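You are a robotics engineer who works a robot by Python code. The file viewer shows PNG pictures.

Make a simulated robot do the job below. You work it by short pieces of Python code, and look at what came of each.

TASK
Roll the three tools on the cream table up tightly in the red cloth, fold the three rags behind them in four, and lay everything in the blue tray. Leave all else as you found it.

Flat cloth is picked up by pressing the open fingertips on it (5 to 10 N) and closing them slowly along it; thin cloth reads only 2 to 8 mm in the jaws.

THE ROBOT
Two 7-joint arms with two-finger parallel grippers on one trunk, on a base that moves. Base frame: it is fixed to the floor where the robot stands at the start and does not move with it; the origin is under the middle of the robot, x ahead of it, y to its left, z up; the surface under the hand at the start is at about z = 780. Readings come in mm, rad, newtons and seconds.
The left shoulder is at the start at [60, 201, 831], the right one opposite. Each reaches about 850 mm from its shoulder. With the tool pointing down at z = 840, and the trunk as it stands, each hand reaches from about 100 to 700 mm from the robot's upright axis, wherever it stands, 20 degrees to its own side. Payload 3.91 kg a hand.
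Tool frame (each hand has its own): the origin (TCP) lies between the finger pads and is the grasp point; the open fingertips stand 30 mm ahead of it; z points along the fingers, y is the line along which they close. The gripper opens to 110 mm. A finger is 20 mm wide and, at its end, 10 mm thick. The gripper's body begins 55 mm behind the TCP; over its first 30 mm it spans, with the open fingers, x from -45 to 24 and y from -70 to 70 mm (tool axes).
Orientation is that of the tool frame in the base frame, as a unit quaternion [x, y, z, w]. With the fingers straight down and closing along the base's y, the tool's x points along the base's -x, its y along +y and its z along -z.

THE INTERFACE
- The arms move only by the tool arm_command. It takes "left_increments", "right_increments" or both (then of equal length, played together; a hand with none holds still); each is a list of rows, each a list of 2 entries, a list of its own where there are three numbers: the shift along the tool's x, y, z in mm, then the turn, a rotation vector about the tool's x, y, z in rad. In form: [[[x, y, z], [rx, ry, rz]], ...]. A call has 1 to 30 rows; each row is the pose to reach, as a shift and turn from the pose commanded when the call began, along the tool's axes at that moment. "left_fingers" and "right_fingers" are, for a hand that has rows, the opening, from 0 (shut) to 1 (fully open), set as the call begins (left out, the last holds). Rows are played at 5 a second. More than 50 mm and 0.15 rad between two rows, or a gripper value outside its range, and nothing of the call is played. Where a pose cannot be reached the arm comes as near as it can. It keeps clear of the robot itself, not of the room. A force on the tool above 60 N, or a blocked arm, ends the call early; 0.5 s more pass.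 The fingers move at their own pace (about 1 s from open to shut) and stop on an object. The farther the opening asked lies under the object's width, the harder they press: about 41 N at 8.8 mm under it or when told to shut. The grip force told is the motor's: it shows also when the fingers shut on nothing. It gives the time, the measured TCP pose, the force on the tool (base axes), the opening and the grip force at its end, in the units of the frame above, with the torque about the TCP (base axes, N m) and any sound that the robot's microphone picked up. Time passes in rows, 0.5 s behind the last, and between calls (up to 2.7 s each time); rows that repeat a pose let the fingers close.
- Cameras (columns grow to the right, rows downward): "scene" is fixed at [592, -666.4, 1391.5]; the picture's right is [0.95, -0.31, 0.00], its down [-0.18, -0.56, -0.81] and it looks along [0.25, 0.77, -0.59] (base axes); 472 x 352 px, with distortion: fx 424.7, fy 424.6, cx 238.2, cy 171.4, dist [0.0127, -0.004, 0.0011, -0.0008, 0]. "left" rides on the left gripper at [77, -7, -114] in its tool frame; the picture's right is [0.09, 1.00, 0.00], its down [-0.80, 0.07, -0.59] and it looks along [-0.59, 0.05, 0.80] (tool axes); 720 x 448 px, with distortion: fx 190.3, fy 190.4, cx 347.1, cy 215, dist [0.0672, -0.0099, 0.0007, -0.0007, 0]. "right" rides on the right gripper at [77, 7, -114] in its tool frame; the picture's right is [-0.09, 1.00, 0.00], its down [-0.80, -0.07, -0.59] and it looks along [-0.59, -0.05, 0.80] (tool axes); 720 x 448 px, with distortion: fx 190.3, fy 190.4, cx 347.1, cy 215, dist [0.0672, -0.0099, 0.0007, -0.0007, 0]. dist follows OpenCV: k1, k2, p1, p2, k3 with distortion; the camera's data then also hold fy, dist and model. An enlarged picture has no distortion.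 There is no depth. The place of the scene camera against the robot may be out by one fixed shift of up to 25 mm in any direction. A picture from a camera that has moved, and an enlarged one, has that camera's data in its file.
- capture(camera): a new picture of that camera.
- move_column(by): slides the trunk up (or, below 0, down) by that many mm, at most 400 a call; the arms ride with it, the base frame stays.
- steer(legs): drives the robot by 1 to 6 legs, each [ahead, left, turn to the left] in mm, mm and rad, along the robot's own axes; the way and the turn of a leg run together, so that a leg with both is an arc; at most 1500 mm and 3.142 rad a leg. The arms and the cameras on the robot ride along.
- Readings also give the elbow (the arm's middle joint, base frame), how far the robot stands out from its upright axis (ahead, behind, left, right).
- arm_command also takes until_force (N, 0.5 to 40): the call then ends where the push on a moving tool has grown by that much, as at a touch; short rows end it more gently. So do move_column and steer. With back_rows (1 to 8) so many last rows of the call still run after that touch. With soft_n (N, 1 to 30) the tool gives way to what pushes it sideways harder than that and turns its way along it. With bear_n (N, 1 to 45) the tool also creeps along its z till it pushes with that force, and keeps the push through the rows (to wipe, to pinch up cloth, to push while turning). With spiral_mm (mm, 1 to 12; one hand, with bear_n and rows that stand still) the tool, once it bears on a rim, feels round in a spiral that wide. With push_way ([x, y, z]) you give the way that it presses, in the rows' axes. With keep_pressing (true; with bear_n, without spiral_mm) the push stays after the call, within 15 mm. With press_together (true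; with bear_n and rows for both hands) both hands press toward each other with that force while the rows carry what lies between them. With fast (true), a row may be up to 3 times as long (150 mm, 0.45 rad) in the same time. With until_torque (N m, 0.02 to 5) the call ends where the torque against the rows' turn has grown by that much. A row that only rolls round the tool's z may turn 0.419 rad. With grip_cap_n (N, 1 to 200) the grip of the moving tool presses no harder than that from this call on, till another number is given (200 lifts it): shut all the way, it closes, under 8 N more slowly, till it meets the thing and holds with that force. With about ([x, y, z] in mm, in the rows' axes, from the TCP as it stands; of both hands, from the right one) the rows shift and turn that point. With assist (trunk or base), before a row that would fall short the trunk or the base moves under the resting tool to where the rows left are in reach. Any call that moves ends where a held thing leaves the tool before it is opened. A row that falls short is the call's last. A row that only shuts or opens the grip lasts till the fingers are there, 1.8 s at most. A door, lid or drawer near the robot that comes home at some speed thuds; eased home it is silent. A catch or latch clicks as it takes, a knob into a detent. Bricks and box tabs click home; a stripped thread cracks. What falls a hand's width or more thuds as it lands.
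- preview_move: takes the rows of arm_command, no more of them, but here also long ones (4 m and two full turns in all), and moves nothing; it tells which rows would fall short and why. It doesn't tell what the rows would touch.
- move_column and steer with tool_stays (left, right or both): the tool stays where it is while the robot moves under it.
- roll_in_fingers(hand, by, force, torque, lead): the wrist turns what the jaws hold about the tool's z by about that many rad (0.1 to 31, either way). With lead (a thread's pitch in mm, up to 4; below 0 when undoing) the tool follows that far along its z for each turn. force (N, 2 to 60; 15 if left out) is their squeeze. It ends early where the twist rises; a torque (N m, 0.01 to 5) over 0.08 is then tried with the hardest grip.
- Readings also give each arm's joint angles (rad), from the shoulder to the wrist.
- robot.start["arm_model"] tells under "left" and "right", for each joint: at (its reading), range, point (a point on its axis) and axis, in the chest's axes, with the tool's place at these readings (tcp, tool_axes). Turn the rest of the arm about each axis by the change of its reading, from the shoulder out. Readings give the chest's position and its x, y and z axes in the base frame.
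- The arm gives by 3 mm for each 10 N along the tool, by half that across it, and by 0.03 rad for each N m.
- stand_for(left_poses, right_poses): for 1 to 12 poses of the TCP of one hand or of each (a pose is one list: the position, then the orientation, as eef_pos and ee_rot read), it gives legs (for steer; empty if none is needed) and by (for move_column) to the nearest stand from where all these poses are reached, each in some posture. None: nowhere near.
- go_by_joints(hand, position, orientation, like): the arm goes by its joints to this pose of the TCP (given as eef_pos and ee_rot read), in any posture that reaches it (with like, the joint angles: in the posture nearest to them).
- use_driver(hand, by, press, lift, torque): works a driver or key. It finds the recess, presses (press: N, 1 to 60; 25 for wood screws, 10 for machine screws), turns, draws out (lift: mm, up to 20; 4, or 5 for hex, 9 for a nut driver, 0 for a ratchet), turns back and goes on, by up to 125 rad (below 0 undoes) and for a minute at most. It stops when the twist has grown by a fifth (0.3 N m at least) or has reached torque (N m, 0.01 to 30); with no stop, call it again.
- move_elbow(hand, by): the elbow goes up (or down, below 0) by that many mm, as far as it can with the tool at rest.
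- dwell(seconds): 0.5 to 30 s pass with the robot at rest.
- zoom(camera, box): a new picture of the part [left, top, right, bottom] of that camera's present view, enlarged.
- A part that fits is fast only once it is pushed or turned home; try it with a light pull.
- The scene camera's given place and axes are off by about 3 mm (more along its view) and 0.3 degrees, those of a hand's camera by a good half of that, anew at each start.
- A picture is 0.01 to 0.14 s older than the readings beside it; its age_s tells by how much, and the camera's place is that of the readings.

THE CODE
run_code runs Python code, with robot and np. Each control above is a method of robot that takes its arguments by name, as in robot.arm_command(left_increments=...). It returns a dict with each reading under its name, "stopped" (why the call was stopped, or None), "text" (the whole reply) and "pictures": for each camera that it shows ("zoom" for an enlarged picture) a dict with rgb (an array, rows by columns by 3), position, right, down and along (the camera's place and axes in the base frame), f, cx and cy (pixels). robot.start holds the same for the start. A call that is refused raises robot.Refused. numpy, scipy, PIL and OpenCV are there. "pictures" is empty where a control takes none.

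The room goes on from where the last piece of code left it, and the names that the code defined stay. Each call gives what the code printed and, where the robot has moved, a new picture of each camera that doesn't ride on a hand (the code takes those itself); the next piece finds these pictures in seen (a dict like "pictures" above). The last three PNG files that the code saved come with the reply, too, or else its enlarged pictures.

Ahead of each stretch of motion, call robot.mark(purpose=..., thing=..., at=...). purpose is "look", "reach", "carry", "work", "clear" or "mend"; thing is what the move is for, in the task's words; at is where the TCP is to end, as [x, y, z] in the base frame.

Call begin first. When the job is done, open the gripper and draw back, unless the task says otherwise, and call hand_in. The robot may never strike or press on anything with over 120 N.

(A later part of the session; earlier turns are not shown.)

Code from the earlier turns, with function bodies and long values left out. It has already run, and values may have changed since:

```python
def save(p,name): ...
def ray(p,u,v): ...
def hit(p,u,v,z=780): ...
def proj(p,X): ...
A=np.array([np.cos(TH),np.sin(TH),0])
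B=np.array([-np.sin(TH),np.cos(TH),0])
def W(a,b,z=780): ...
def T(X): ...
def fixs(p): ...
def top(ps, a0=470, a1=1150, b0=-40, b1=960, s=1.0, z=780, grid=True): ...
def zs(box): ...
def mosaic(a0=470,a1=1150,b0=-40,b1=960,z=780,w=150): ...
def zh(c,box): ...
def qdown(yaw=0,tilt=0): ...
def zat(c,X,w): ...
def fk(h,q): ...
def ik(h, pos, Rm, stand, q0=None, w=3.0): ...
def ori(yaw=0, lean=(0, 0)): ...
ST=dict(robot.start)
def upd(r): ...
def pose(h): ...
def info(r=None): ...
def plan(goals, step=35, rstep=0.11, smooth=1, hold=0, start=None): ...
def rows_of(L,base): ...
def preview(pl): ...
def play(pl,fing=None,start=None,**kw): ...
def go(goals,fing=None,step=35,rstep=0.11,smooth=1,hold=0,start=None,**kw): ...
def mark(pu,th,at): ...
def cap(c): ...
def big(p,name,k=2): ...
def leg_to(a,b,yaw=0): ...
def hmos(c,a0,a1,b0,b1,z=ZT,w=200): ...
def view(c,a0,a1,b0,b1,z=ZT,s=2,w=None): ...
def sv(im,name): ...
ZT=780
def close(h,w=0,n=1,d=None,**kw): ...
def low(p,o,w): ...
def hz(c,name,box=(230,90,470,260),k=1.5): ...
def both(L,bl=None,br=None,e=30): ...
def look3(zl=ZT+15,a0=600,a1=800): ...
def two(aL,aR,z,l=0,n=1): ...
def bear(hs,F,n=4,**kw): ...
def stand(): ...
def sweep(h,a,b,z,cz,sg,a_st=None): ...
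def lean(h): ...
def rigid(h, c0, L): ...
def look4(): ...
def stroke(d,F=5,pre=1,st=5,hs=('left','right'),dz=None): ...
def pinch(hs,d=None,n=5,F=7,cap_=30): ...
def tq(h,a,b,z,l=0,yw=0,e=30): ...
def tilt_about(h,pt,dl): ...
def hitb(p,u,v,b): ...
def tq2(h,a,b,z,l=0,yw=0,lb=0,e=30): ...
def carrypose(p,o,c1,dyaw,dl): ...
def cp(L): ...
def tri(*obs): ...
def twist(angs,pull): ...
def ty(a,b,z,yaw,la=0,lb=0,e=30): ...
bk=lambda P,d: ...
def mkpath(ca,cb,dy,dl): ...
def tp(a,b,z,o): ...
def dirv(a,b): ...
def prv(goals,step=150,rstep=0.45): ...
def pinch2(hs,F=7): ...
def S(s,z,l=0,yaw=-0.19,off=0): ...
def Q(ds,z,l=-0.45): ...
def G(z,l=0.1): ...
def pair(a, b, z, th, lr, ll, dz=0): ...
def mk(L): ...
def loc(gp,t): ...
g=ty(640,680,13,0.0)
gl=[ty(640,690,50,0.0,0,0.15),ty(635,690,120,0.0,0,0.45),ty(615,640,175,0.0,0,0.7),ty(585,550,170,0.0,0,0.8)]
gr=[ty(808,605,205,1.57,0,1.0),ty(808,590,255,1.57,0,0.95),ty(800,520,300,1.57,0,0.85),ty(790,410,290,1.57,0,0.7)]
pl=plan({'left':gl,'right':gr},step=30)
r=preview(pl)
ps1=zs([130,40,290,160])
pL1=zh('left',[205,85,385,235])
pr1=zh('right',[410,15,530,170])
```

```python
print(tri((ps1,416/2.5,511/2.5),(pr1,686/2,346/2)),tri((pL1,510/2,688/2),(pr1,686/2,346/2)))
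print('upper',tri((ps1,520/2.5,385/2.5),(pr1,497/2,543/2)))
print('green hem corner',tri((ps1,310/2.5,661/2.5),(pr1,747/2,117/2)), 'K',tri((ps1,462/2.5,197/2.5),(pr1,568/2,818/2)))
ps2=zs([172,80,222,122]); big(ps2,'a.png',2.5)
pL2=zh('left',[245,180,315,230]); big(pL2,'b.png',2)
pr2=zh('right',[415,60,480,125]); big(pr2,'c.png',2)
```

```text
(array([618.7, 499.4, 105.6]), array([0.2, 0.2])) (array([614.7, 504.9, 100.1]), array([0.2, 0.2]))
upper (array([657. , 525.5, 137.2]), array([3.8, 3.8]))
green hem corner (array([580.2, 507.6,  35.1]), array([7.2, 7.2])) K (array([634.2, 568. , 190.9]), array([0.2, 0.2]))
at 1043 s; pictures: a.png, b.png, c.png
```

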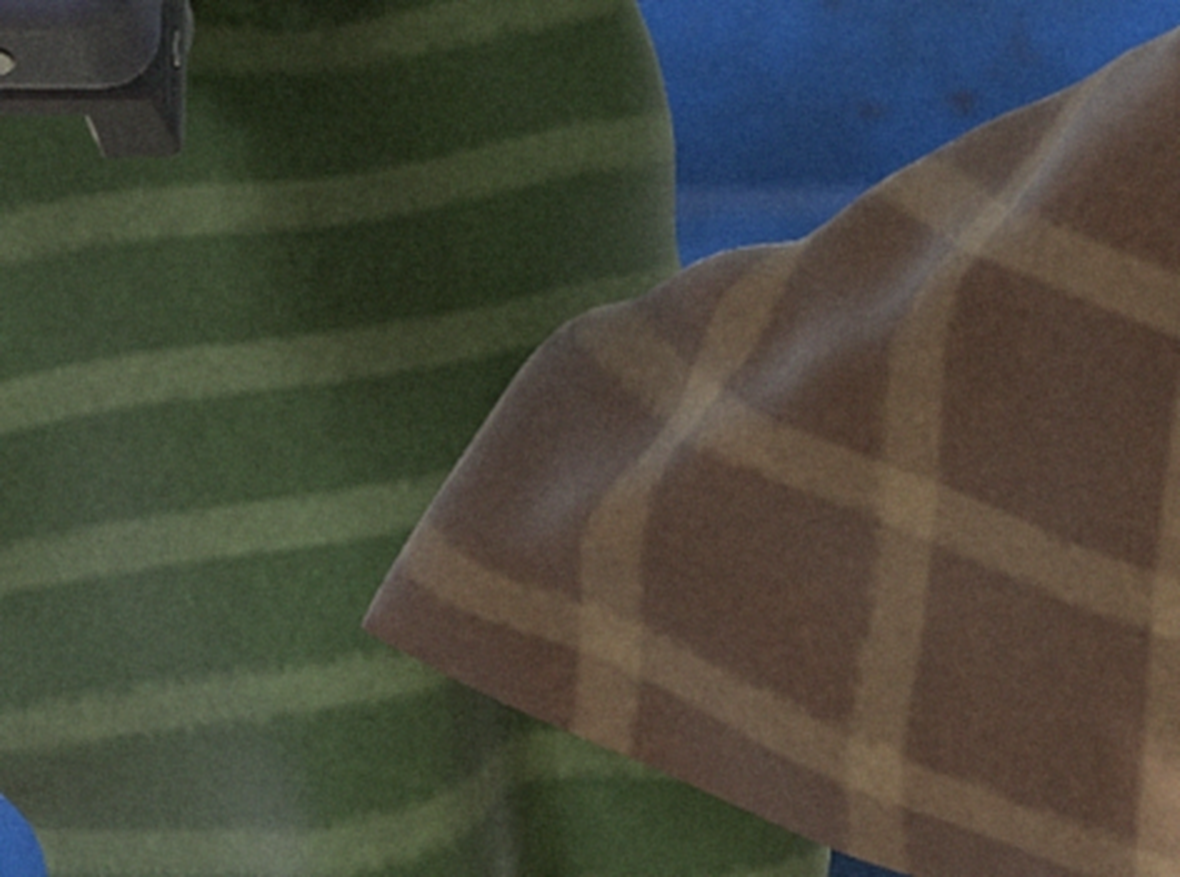

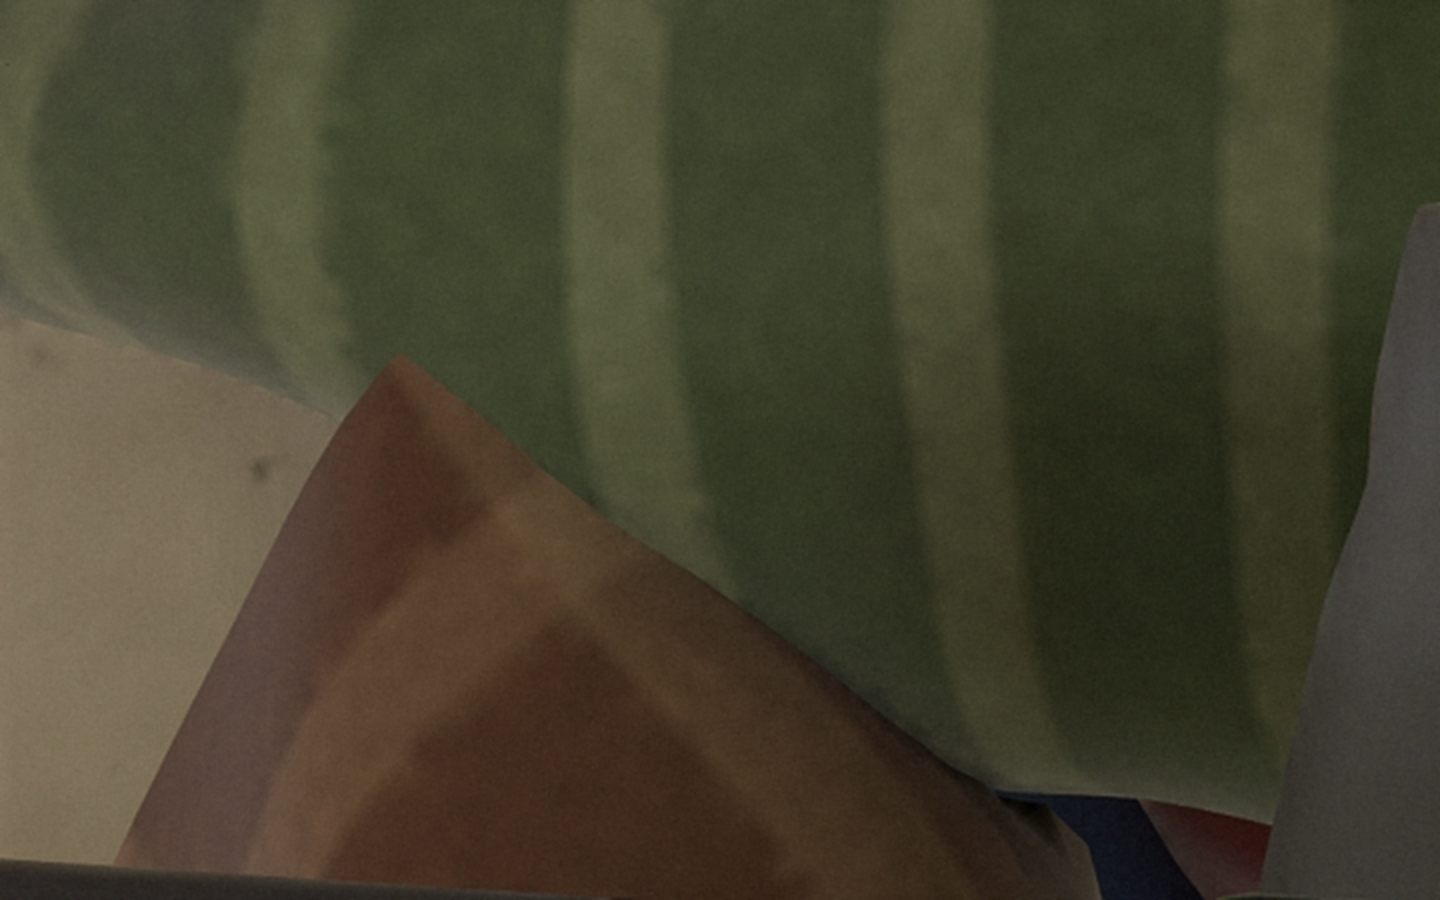

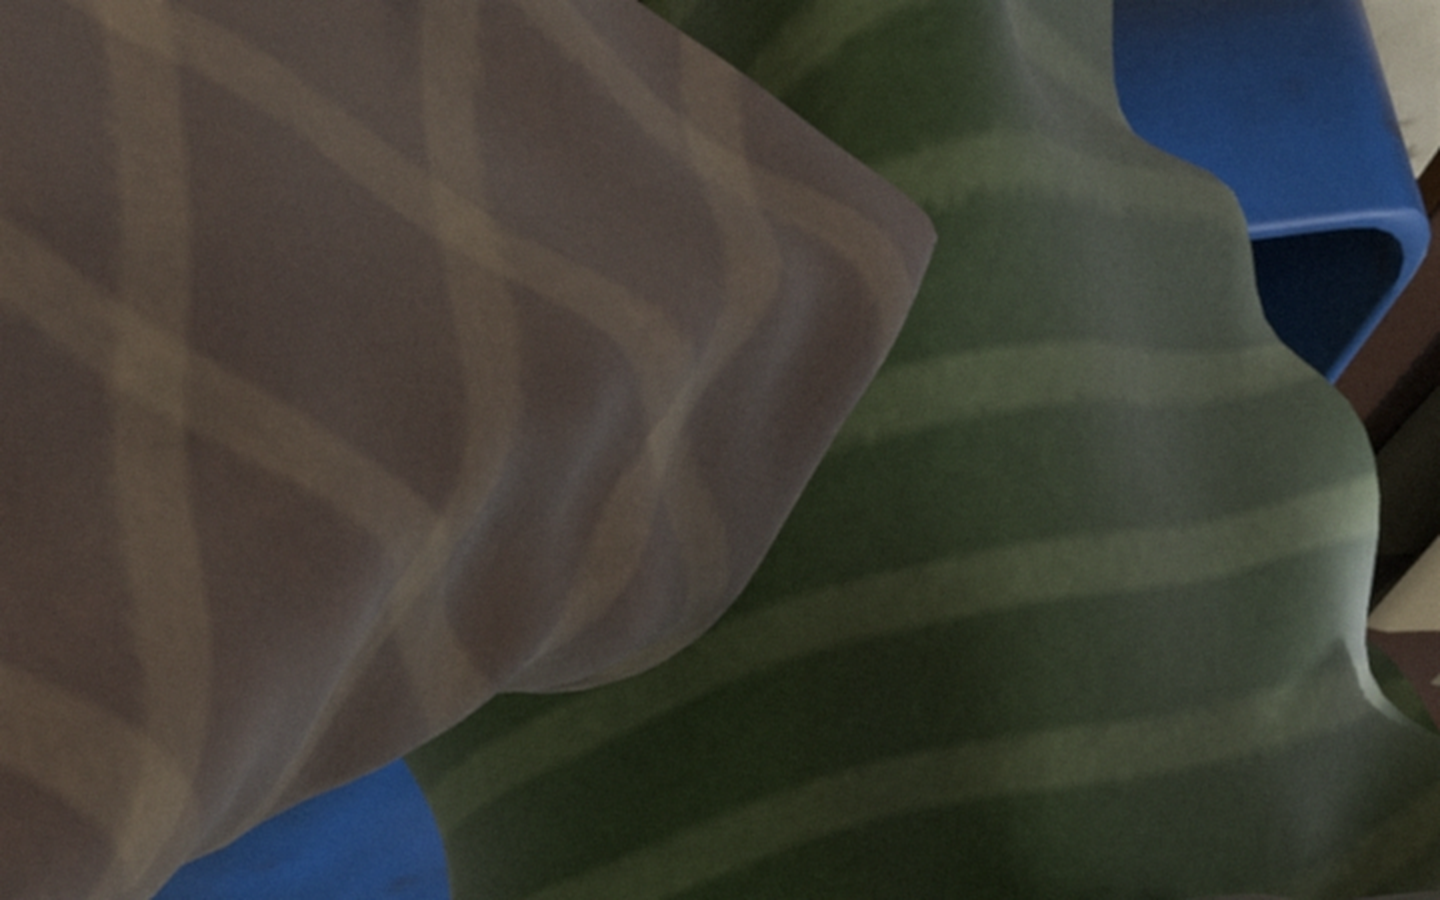

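```python
gl=[ty(578,545,135,0.0,0,0.8),ty(570,510,100,0.0,0,0.8),ty(562,455,55,0.0,0,0.7),ty(556,400,22,0.0,0,0.5),ty(555,385,14,0.0,0,0.4)]
gr=[ty(785,410,260,1.57,0,0.7),ty(782,390,230,1.57,0,0.65),ty(782,350,195,1.57,0,0.6),ty(785,310,170,1.57,0,0.55),ty(785,298,165,1.57,0,0.55)]
pl=plan({'left':gl,'right':gr},step=25)
r=preview(pl)
if 'every row' in r['text']:
    mark('mend','green and brown rags',gl[-1][0]); play(pl); info()
    pL=cap('left'); big(pL,'a.png',2)
    pR=cap('right'); big(pR,'b.png',2)
    ps1=zs([120,90,320,240]); big(ps1,'c.png',2.5)
```

```text
preview: every row is in reach
["left joints allow a turn about the tool's z of: [4.538, -3.491]", "right joints allow a turn about the tool's z of: [4.712, -2.618]", 'stops so far: 1']
t=1047.2 stop=None
 left: [556.  374.9 820. ] z[-0.01  0.4  -0.92] x[-1.   -0.01  0.  ] F[-0.   0.1  0.7] w=6.3 g=22.1 q=[-0.48  0.81  0.02  2.28 -1.1   0.79  1.45]
 right: [785.1 281.7 970.4] z[ 0.    0.52 -0.85] x[ 0.   -0.85 -0.52] F[-0.   0.4  1.4] w=2.3 g=25.1 q=[-0.    0.76  0.48  1.53 -0.23  0.79 -0.97]
at 1047 s; pictures: scene, a.png, b.png, c.png
```

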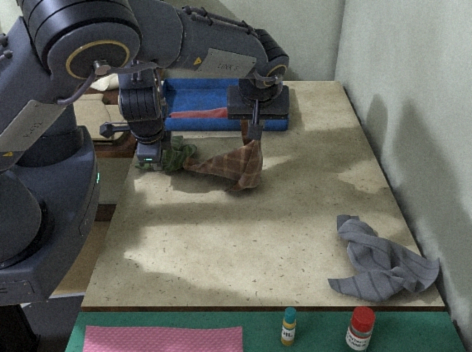

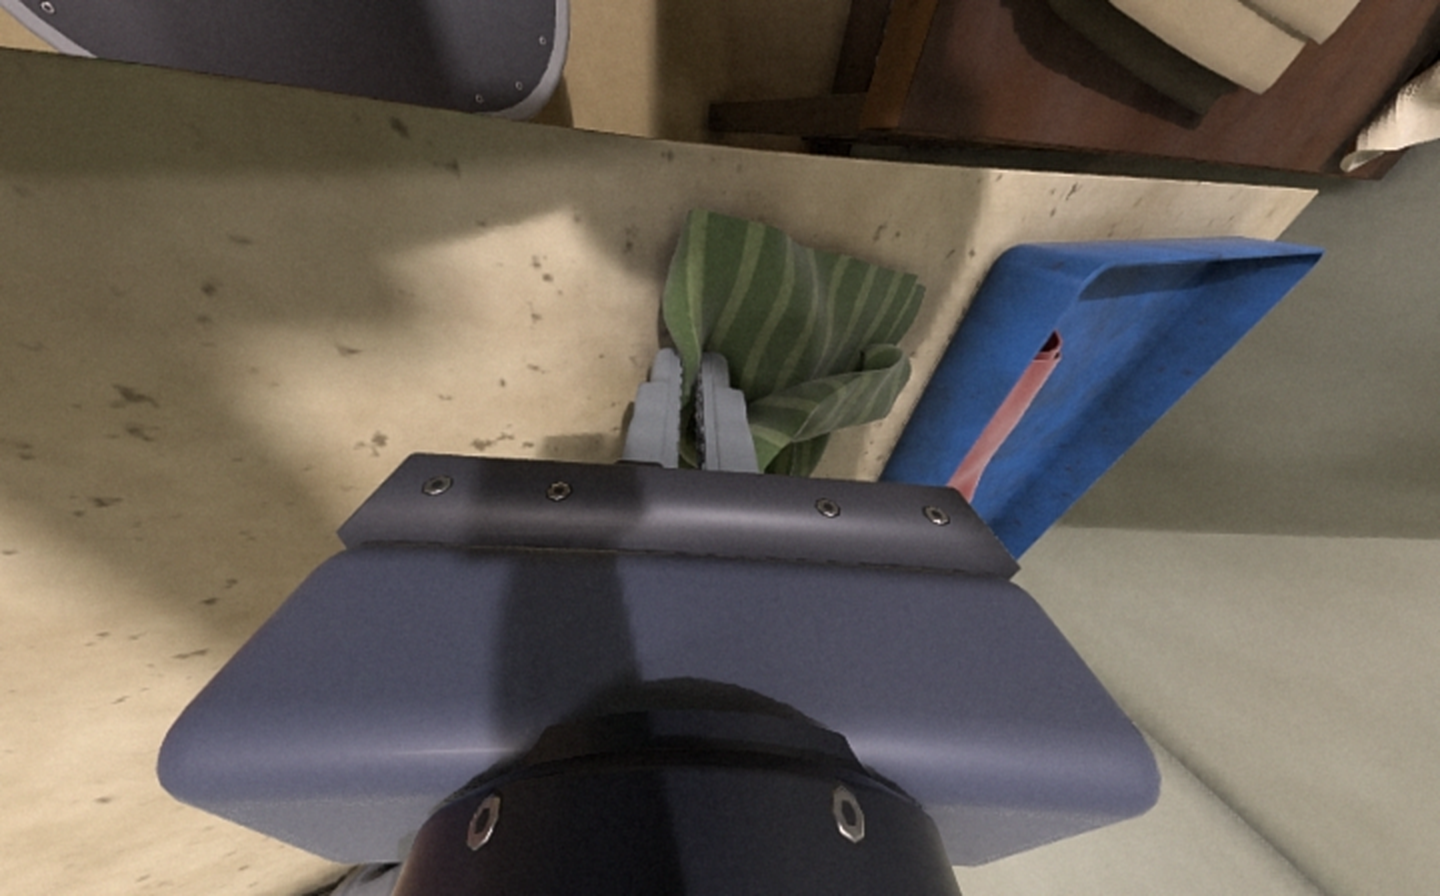

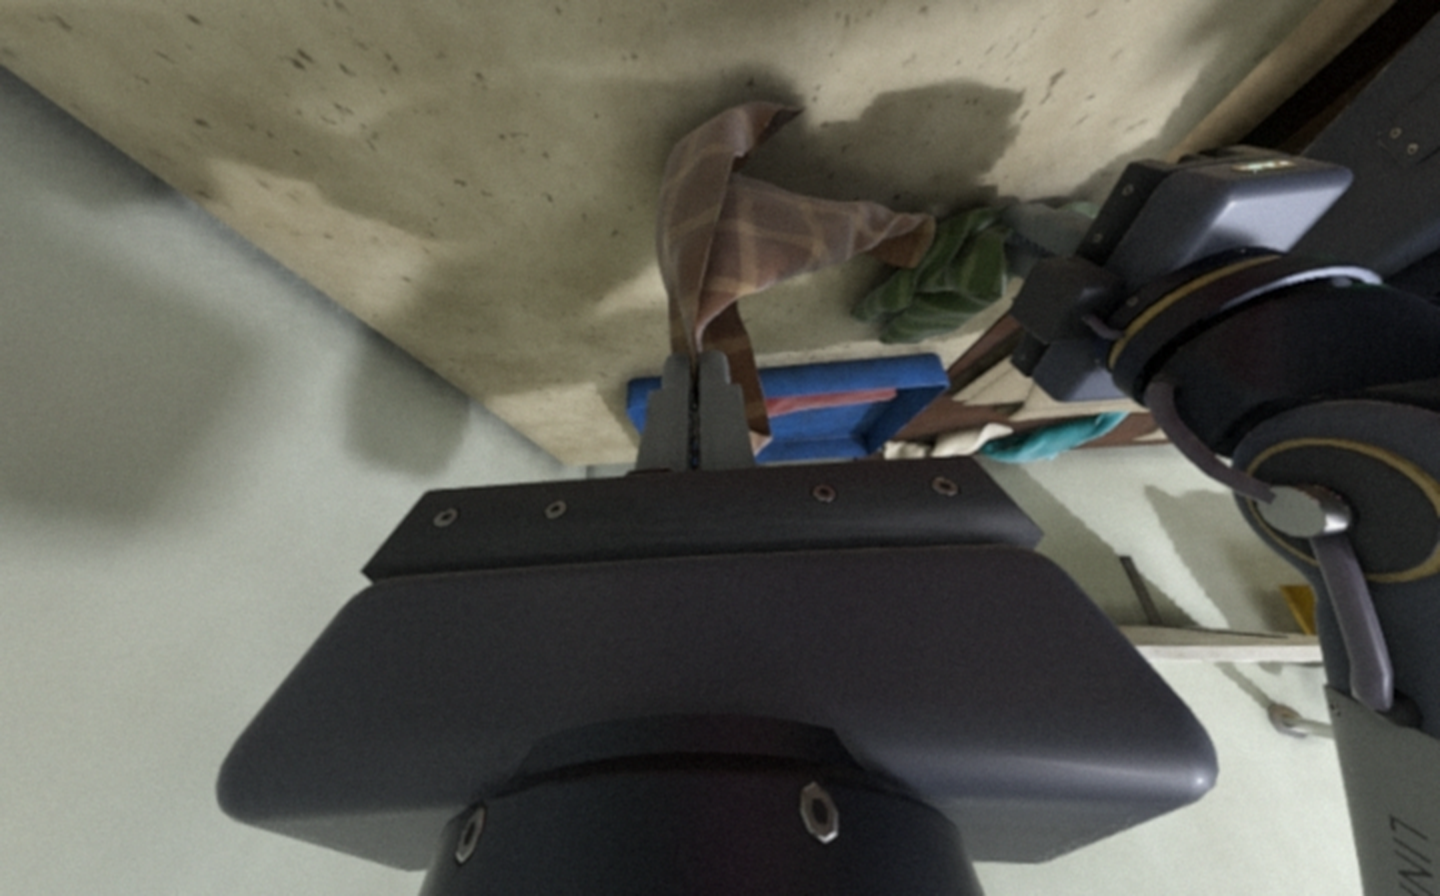

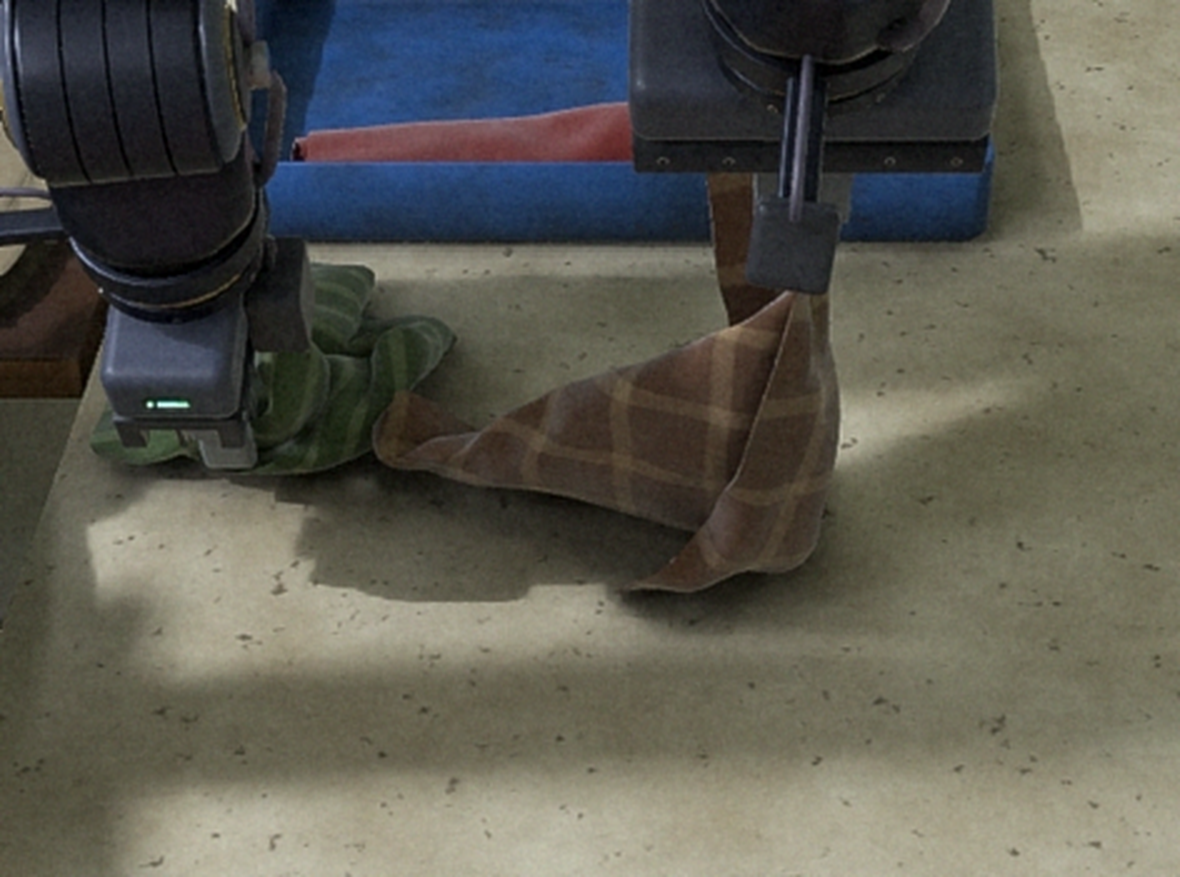

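```python
mark('clear','green rag',ty(640,420,130,0.0)[0])
close('left',26,n=2)
go({'left':[ty(555,372,20,0.0,0,0.3),ty(560,375,70,0.0,0,0.15),ty(620,430,135,0.0,-0.15,0)]},step=25); info()
pL=cap('left'); big(pL,'a.png',2)
im=view('left',470,760,300,580,z=ZT+12,s=3.2); sv(im,'b.png')
ps1=zs([120,115,230,195]); big(ps1,'c.png',2.5)
```

```text
["left joints allow a turn about the tool's z of: [4.014, -4.189]", 'stops so far: 1']
t=1055.3 stop=None
 left: [623.4 430.5 944.4] z[-0.15  0.   -0.99] x[-0.99  0.01  0.15] F[0.1 0.3 0.3] w=26.5 g=0.0 q=[ 0.04  0.39  0.24  1.97 -0.48  1.08  0.39]
 right: [785.1 282.2 970.4] z[ 0.    0.52 -0.85] x[ 0.   -0.85 -0.52] F[-0.2  0.4  1.3] w=2.3 g=25.4 q=[-0.    0.76  0.48  1.53 -0.23  0.79 -0.97]
at 1055 s; pictures: scene, a.png, b.png, c.png
```

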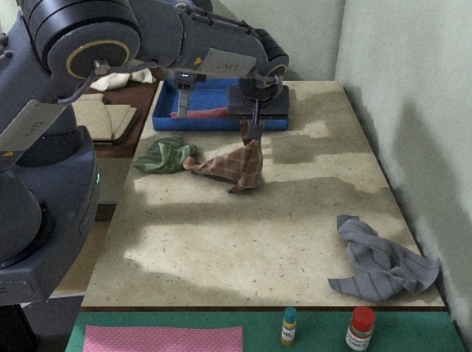

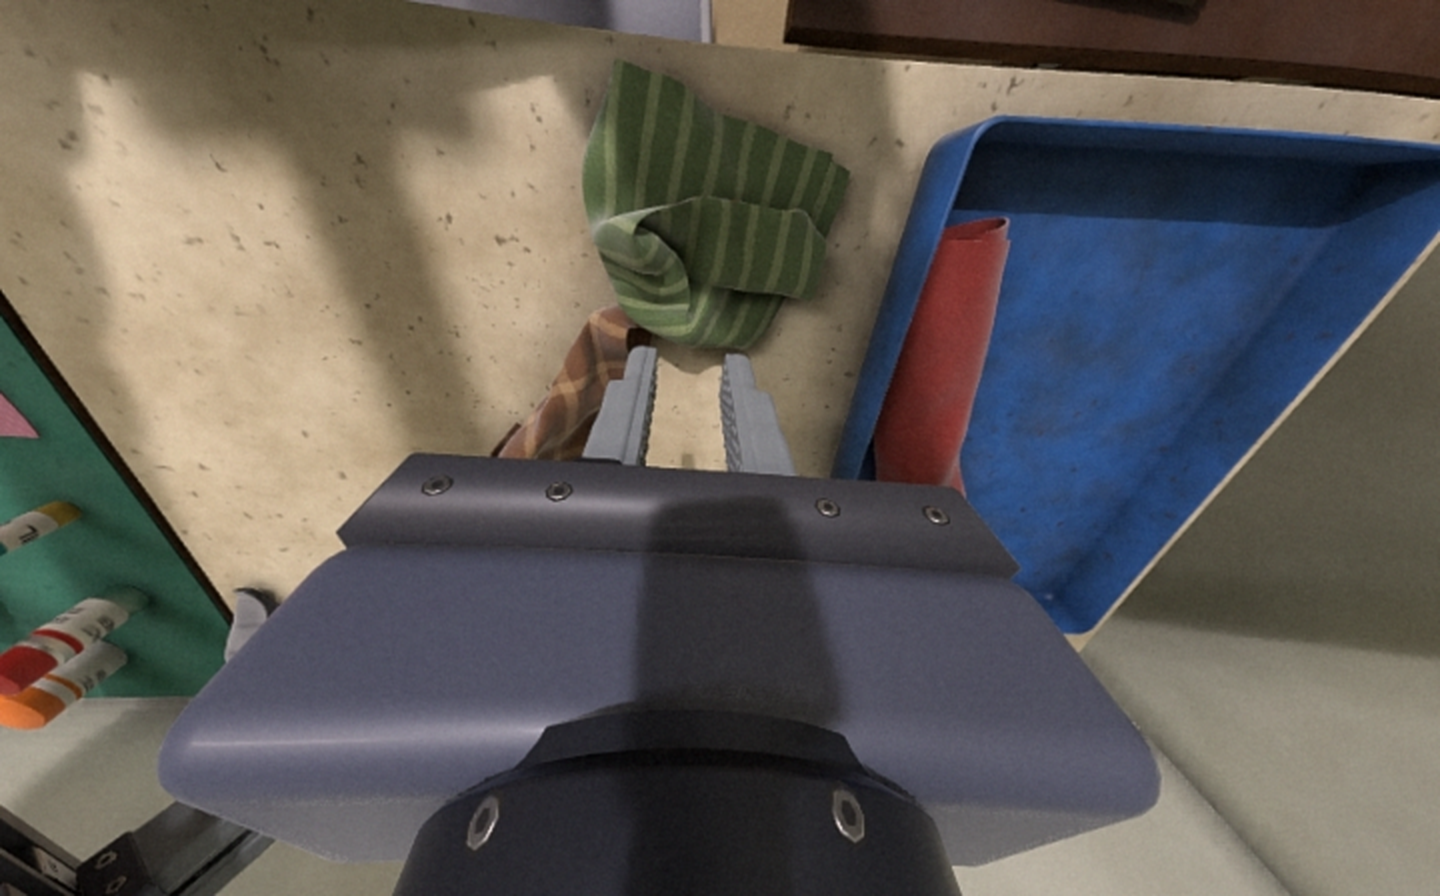

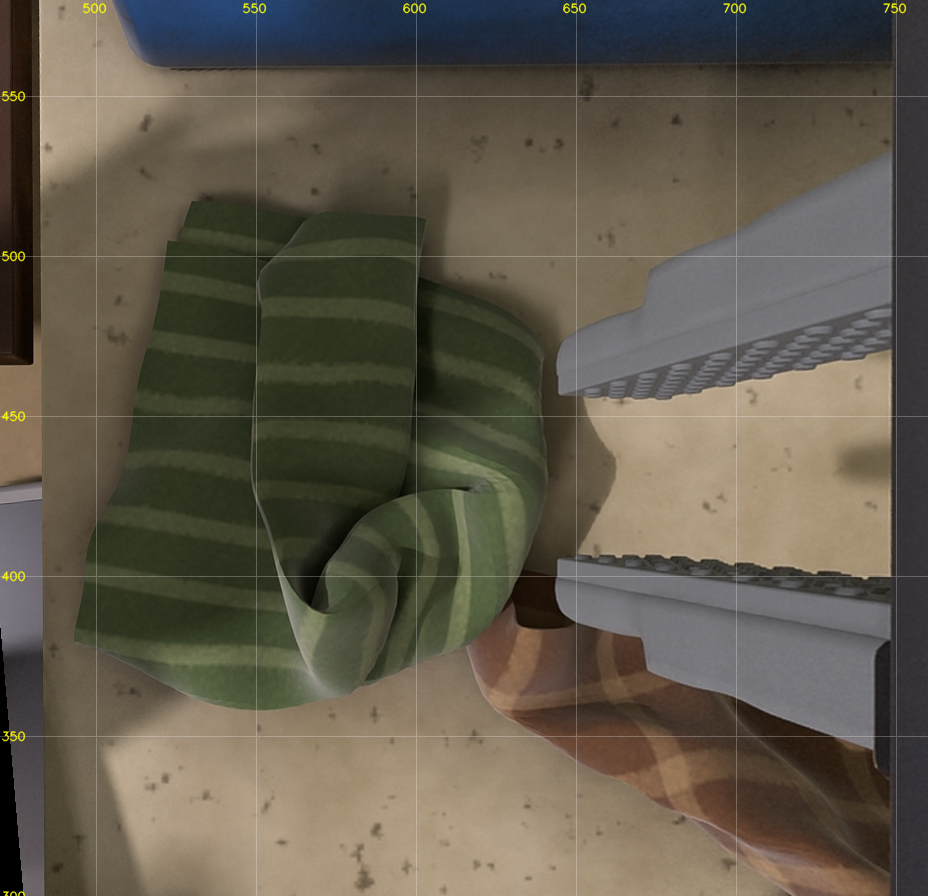

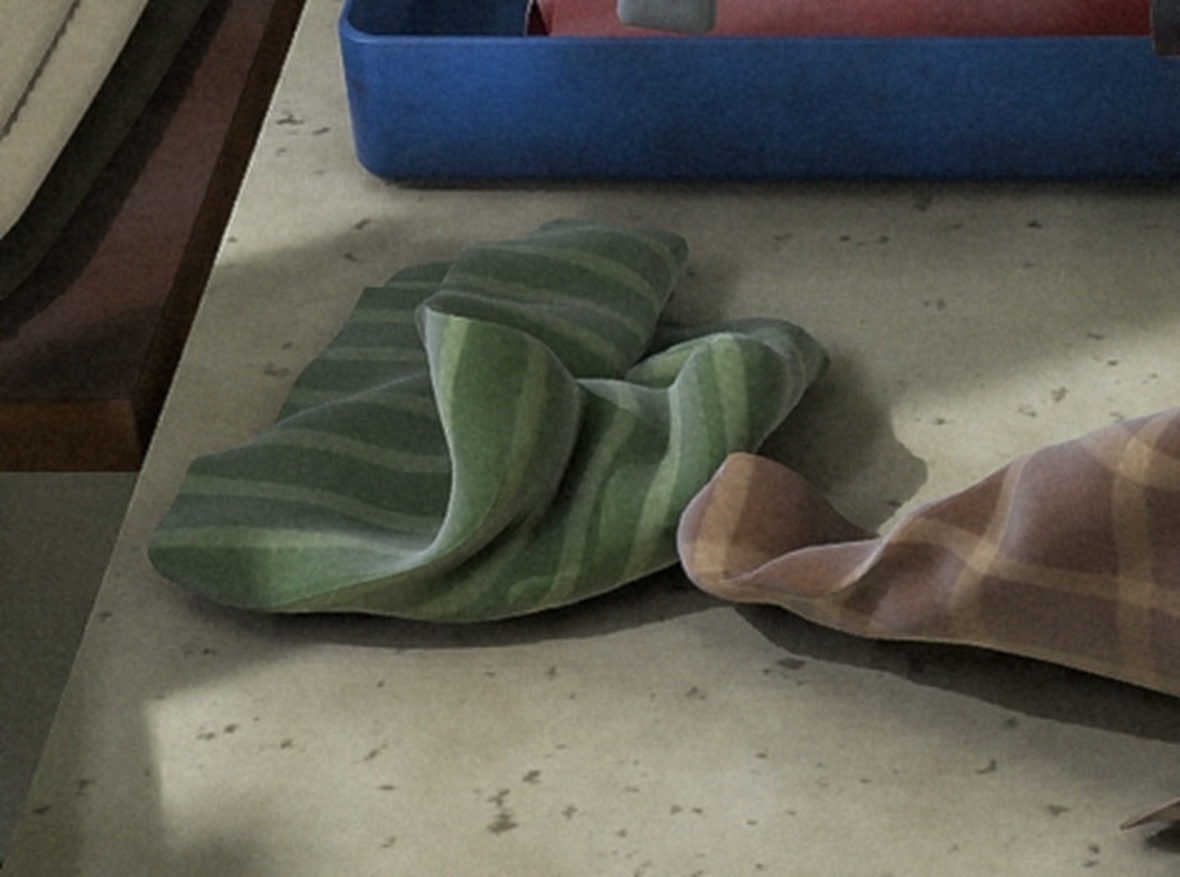

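```python
ps1=zs([175,110,295,205]); big(ps1,'a.png',2.5)
pr1=zh('right',[300,30,480,240]); big(pr1,'b.png',2)
pL1=zh('left',[230,135,350,235]); big(pL1,'c.png',2)
```

```text
at 1055 s; pictures: a.png, b.png, c.png
```

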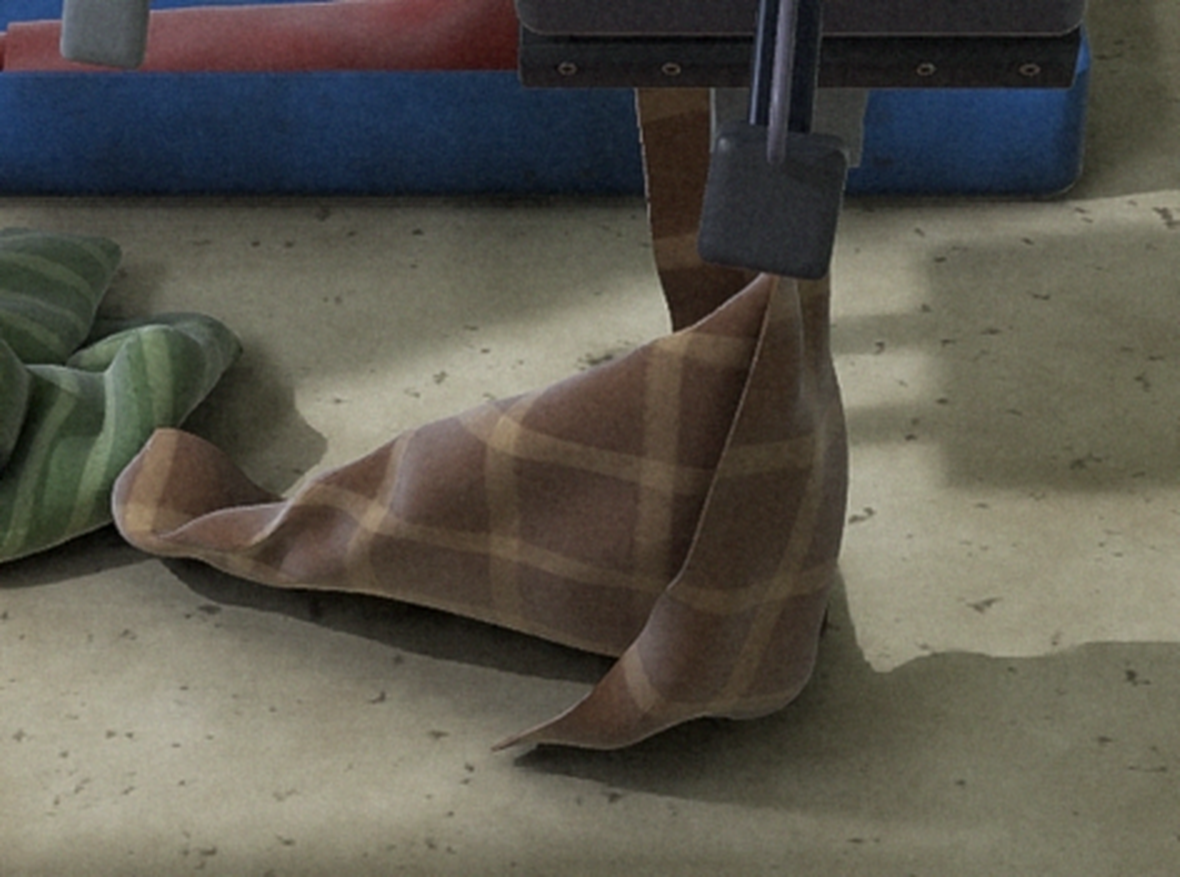

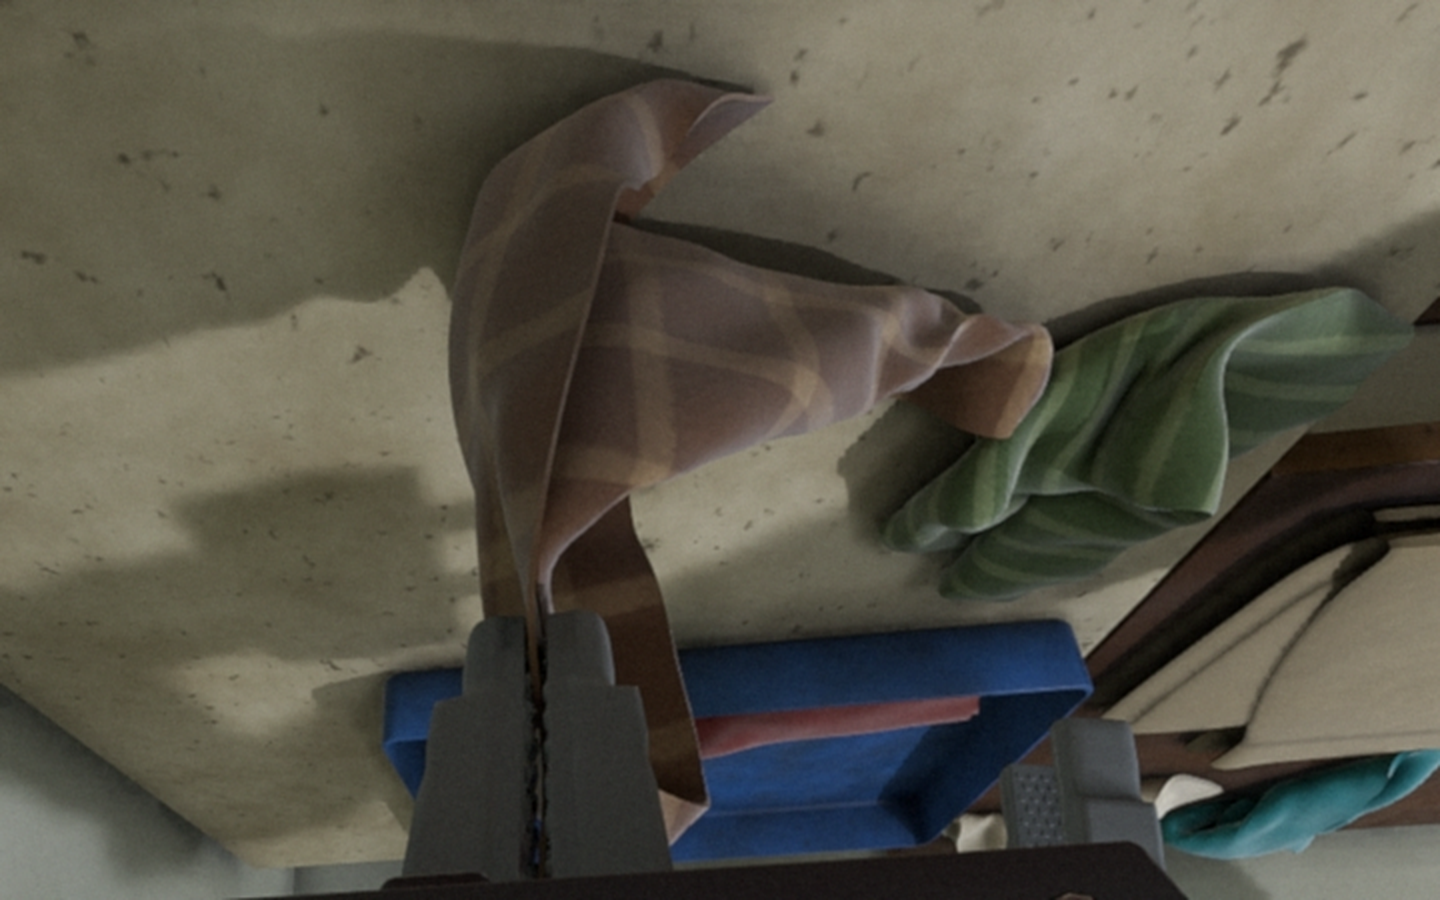

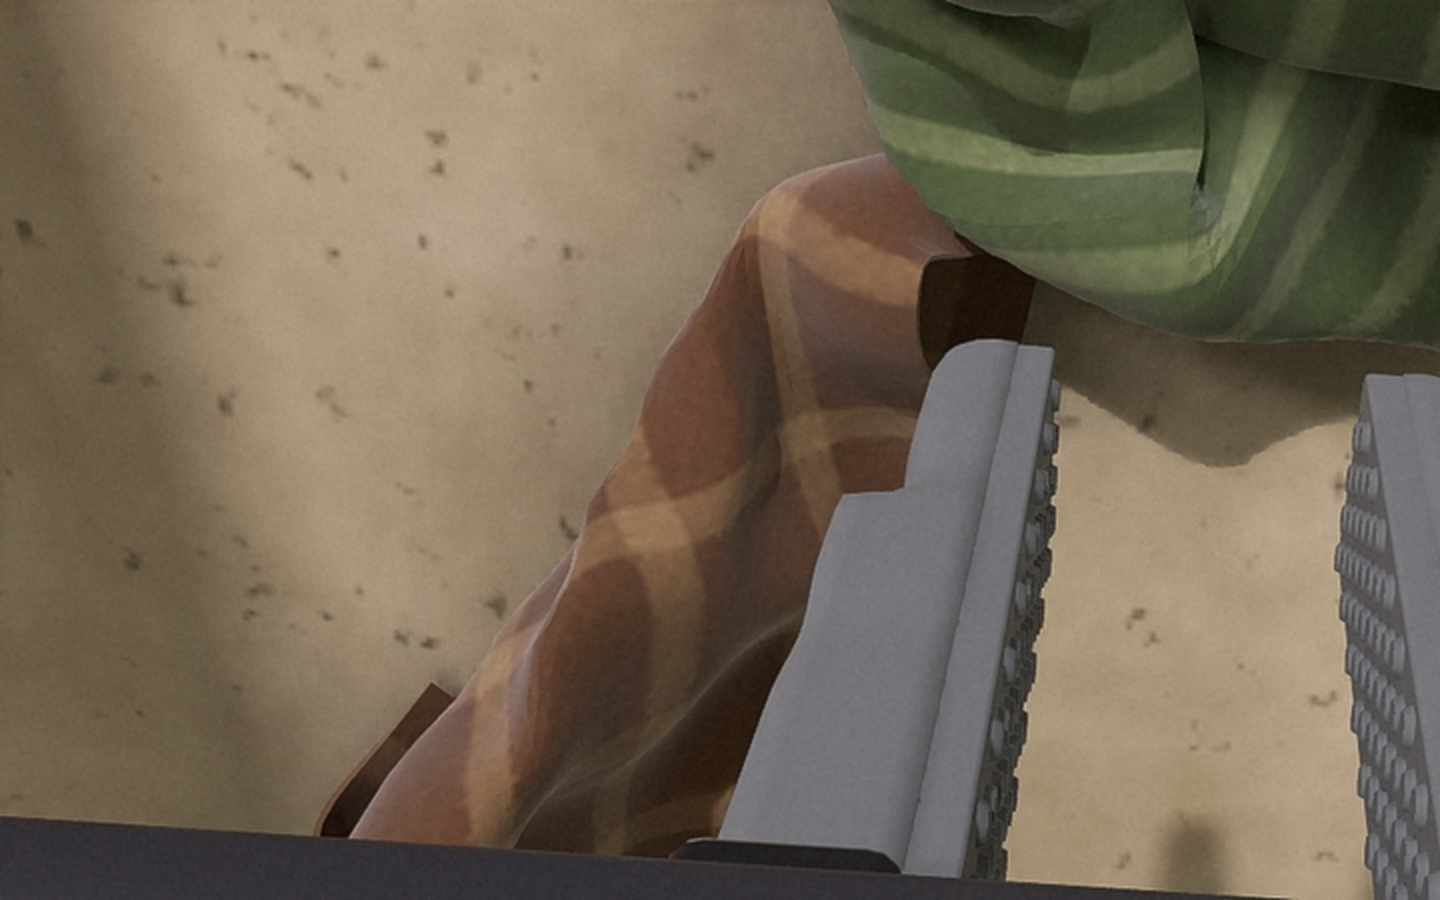

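```python
g=ty(812,272,168,1.57,0,0.5)
mark('mend','brown rag',g[0])
go({'right':[g+(5,)]}); info()
ps2=zs([120,110,295,205]); big(ps2,'a.png',2.5)
pL1=zh('left',[230,10,450,235]); big(pL1,'c.png',2)
```

```text
["right joints allow a turn about the tool's z of: [4.712, -2.443]", 'stops so far: 1']
t=1056.9 stop=None
 left: [623.4 430.2 944.2] z[-0.15  0.   -0.99] x[-0.99  0.01  0.15] F[0.2 0.4 0.3] w=26.5 g=0.1 q=[ 0.04  0.39  0.24  1.97 -0.48  1.08  0.39]
 right: [812.2 256.9 973.7] z[-0.    0.49 -0.87] x[-0.   -0.87 -0.49] F[-0.1  0.6  0.9] w=2.3 g=25.2 q=[ 0.02  0.78  0.46  1.43 -0.24  0.89 -1.02]
at 1057 s; pictures: scene, a.png, c.png
```

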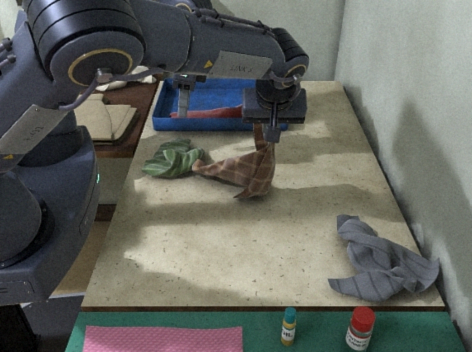

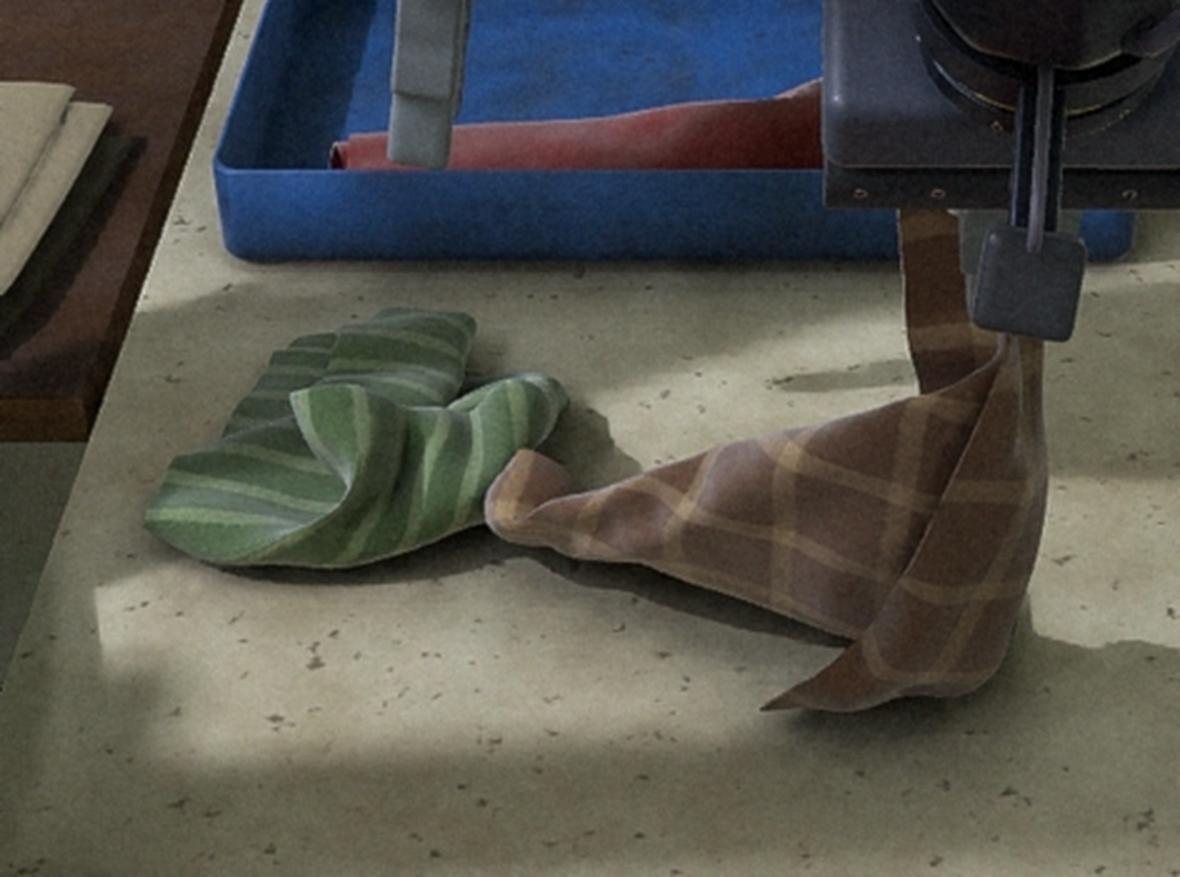

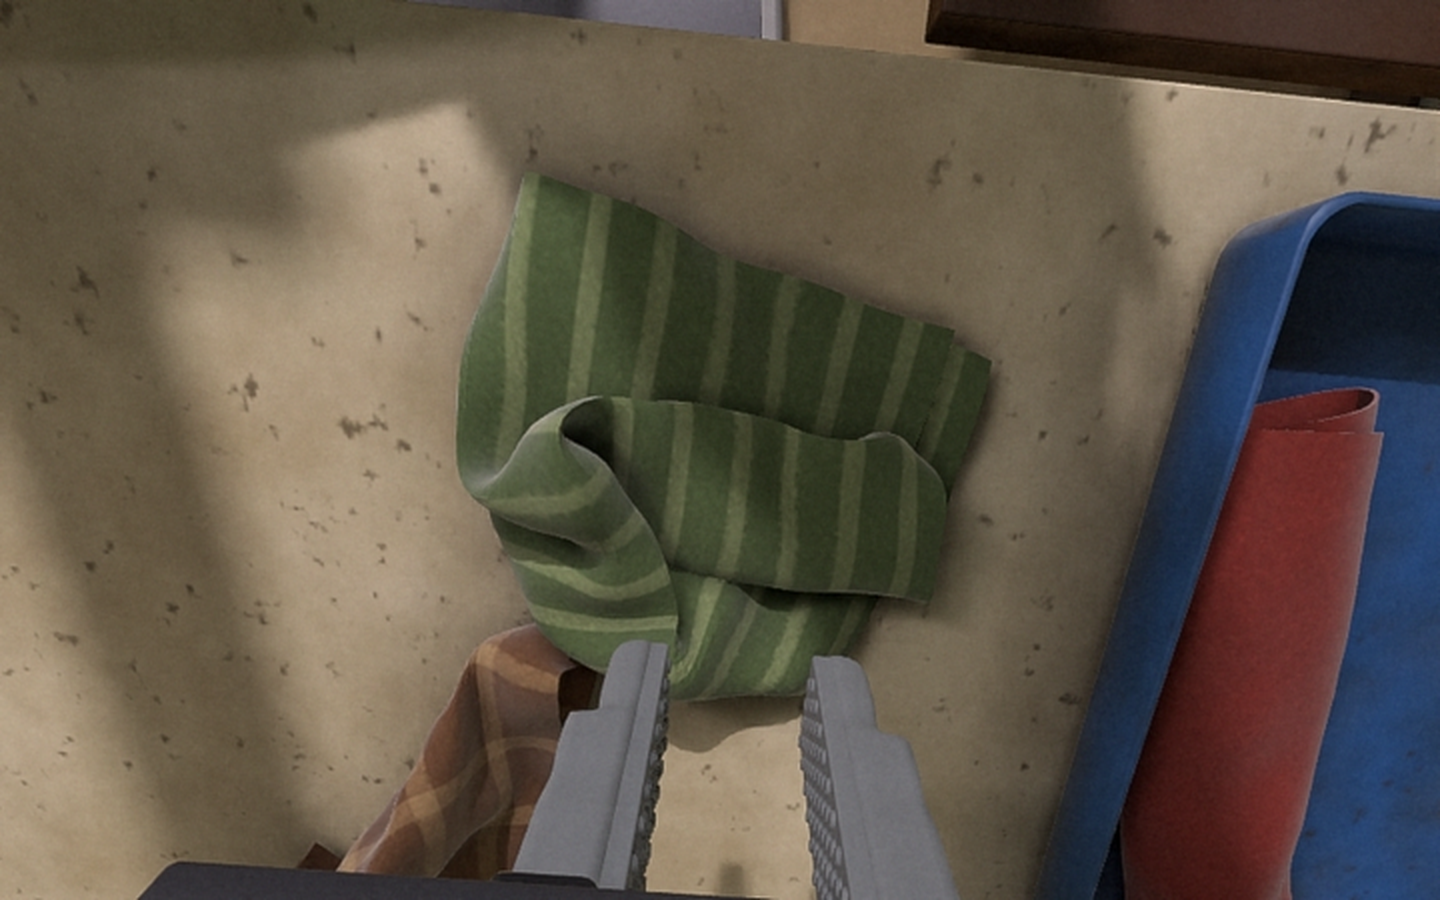

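```python
g=ty(622,398,12,0.0)
mark('mend','brown rag',g[0])
go({'left':[ty(624,402,75,0.0),g+(5,)]},step=22,fing={'left':16})
bear(['left'],9,n=4); info()
p,o=pose('left')
dz=np.array([0,0,-2.0])
gl=[(p+dz+28*B-6*A,o),(p+dz+56*B-12*A,o),(p+dz+56*B-12*A,o)]
gr=[ty(818,285,135,1.57,0,0.5),ty(822,290,85,1.57,0,0.5),ty(815,262,28,1.57,0,0.5)]
pl=plan({'left':gl,'right':gr},step=16)
r=preview(pl)
if 'every row' in r['text']:
    mark('mend','brown rag',gr[-1][0]); play(pl); info()
    ps2=zs([130,110,330,260]); big(ps2,'a.png',2.5)
    pR=cap('right'); big(pR,'b.png',2)
```

```text
["left joints allow a turn about the tool's z of: [4.014, -4.014]", 'stops so far: 1']
t=1060.5 stop=None
 left: [623.  397.7 817.9] z[ 0.  0. -1.] x[-1. -0. -0.] F[0.3 0.3 3.2] w=16.4 g=0.1 q=[-0.07  0.68  0.07  2.14 -0.85  0.53  0.79]
 right: [812.1 257.2 974. ] z[-0.    0.49 -0.87] x[-0.   -0.87 -0.49] F[-0.3  0.3  0.9] w=2.3 g=25.7 q=[ 0.02  0.78  0.46  1.43 -0.24  0.89 -1.02]
preview: every row is in reach
["left joints allow a turn about the tool's z of: [4.014, -4.189]", "right joints allow a turn about the tool's z of: [5.061, -2.443]", 'stops so far: 1']
t=1063.4 stop=None
 left: [611.4 453.  816.6] z[ 0.  0. -1.] x[-1. -0. -0.] F[ 0.5 -1.1  6. ] w=16.2 g=0.1 q=[ 0.08  0.61  0.04  2.17 -0.86  0.5   0.62]
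 right: [815.1 247.4 834.2] z[ 0.    0.48 -0.88] x[-0.   -0.88 -0.48] F[-0.1  0.6  1.7] w=2.3 g=24.5 q=[ 0.1   1.01  0.39  1.49 -0.32  0.62 -1.1 ]
at 1064 s; pictures: scene, a.png, b.png
```

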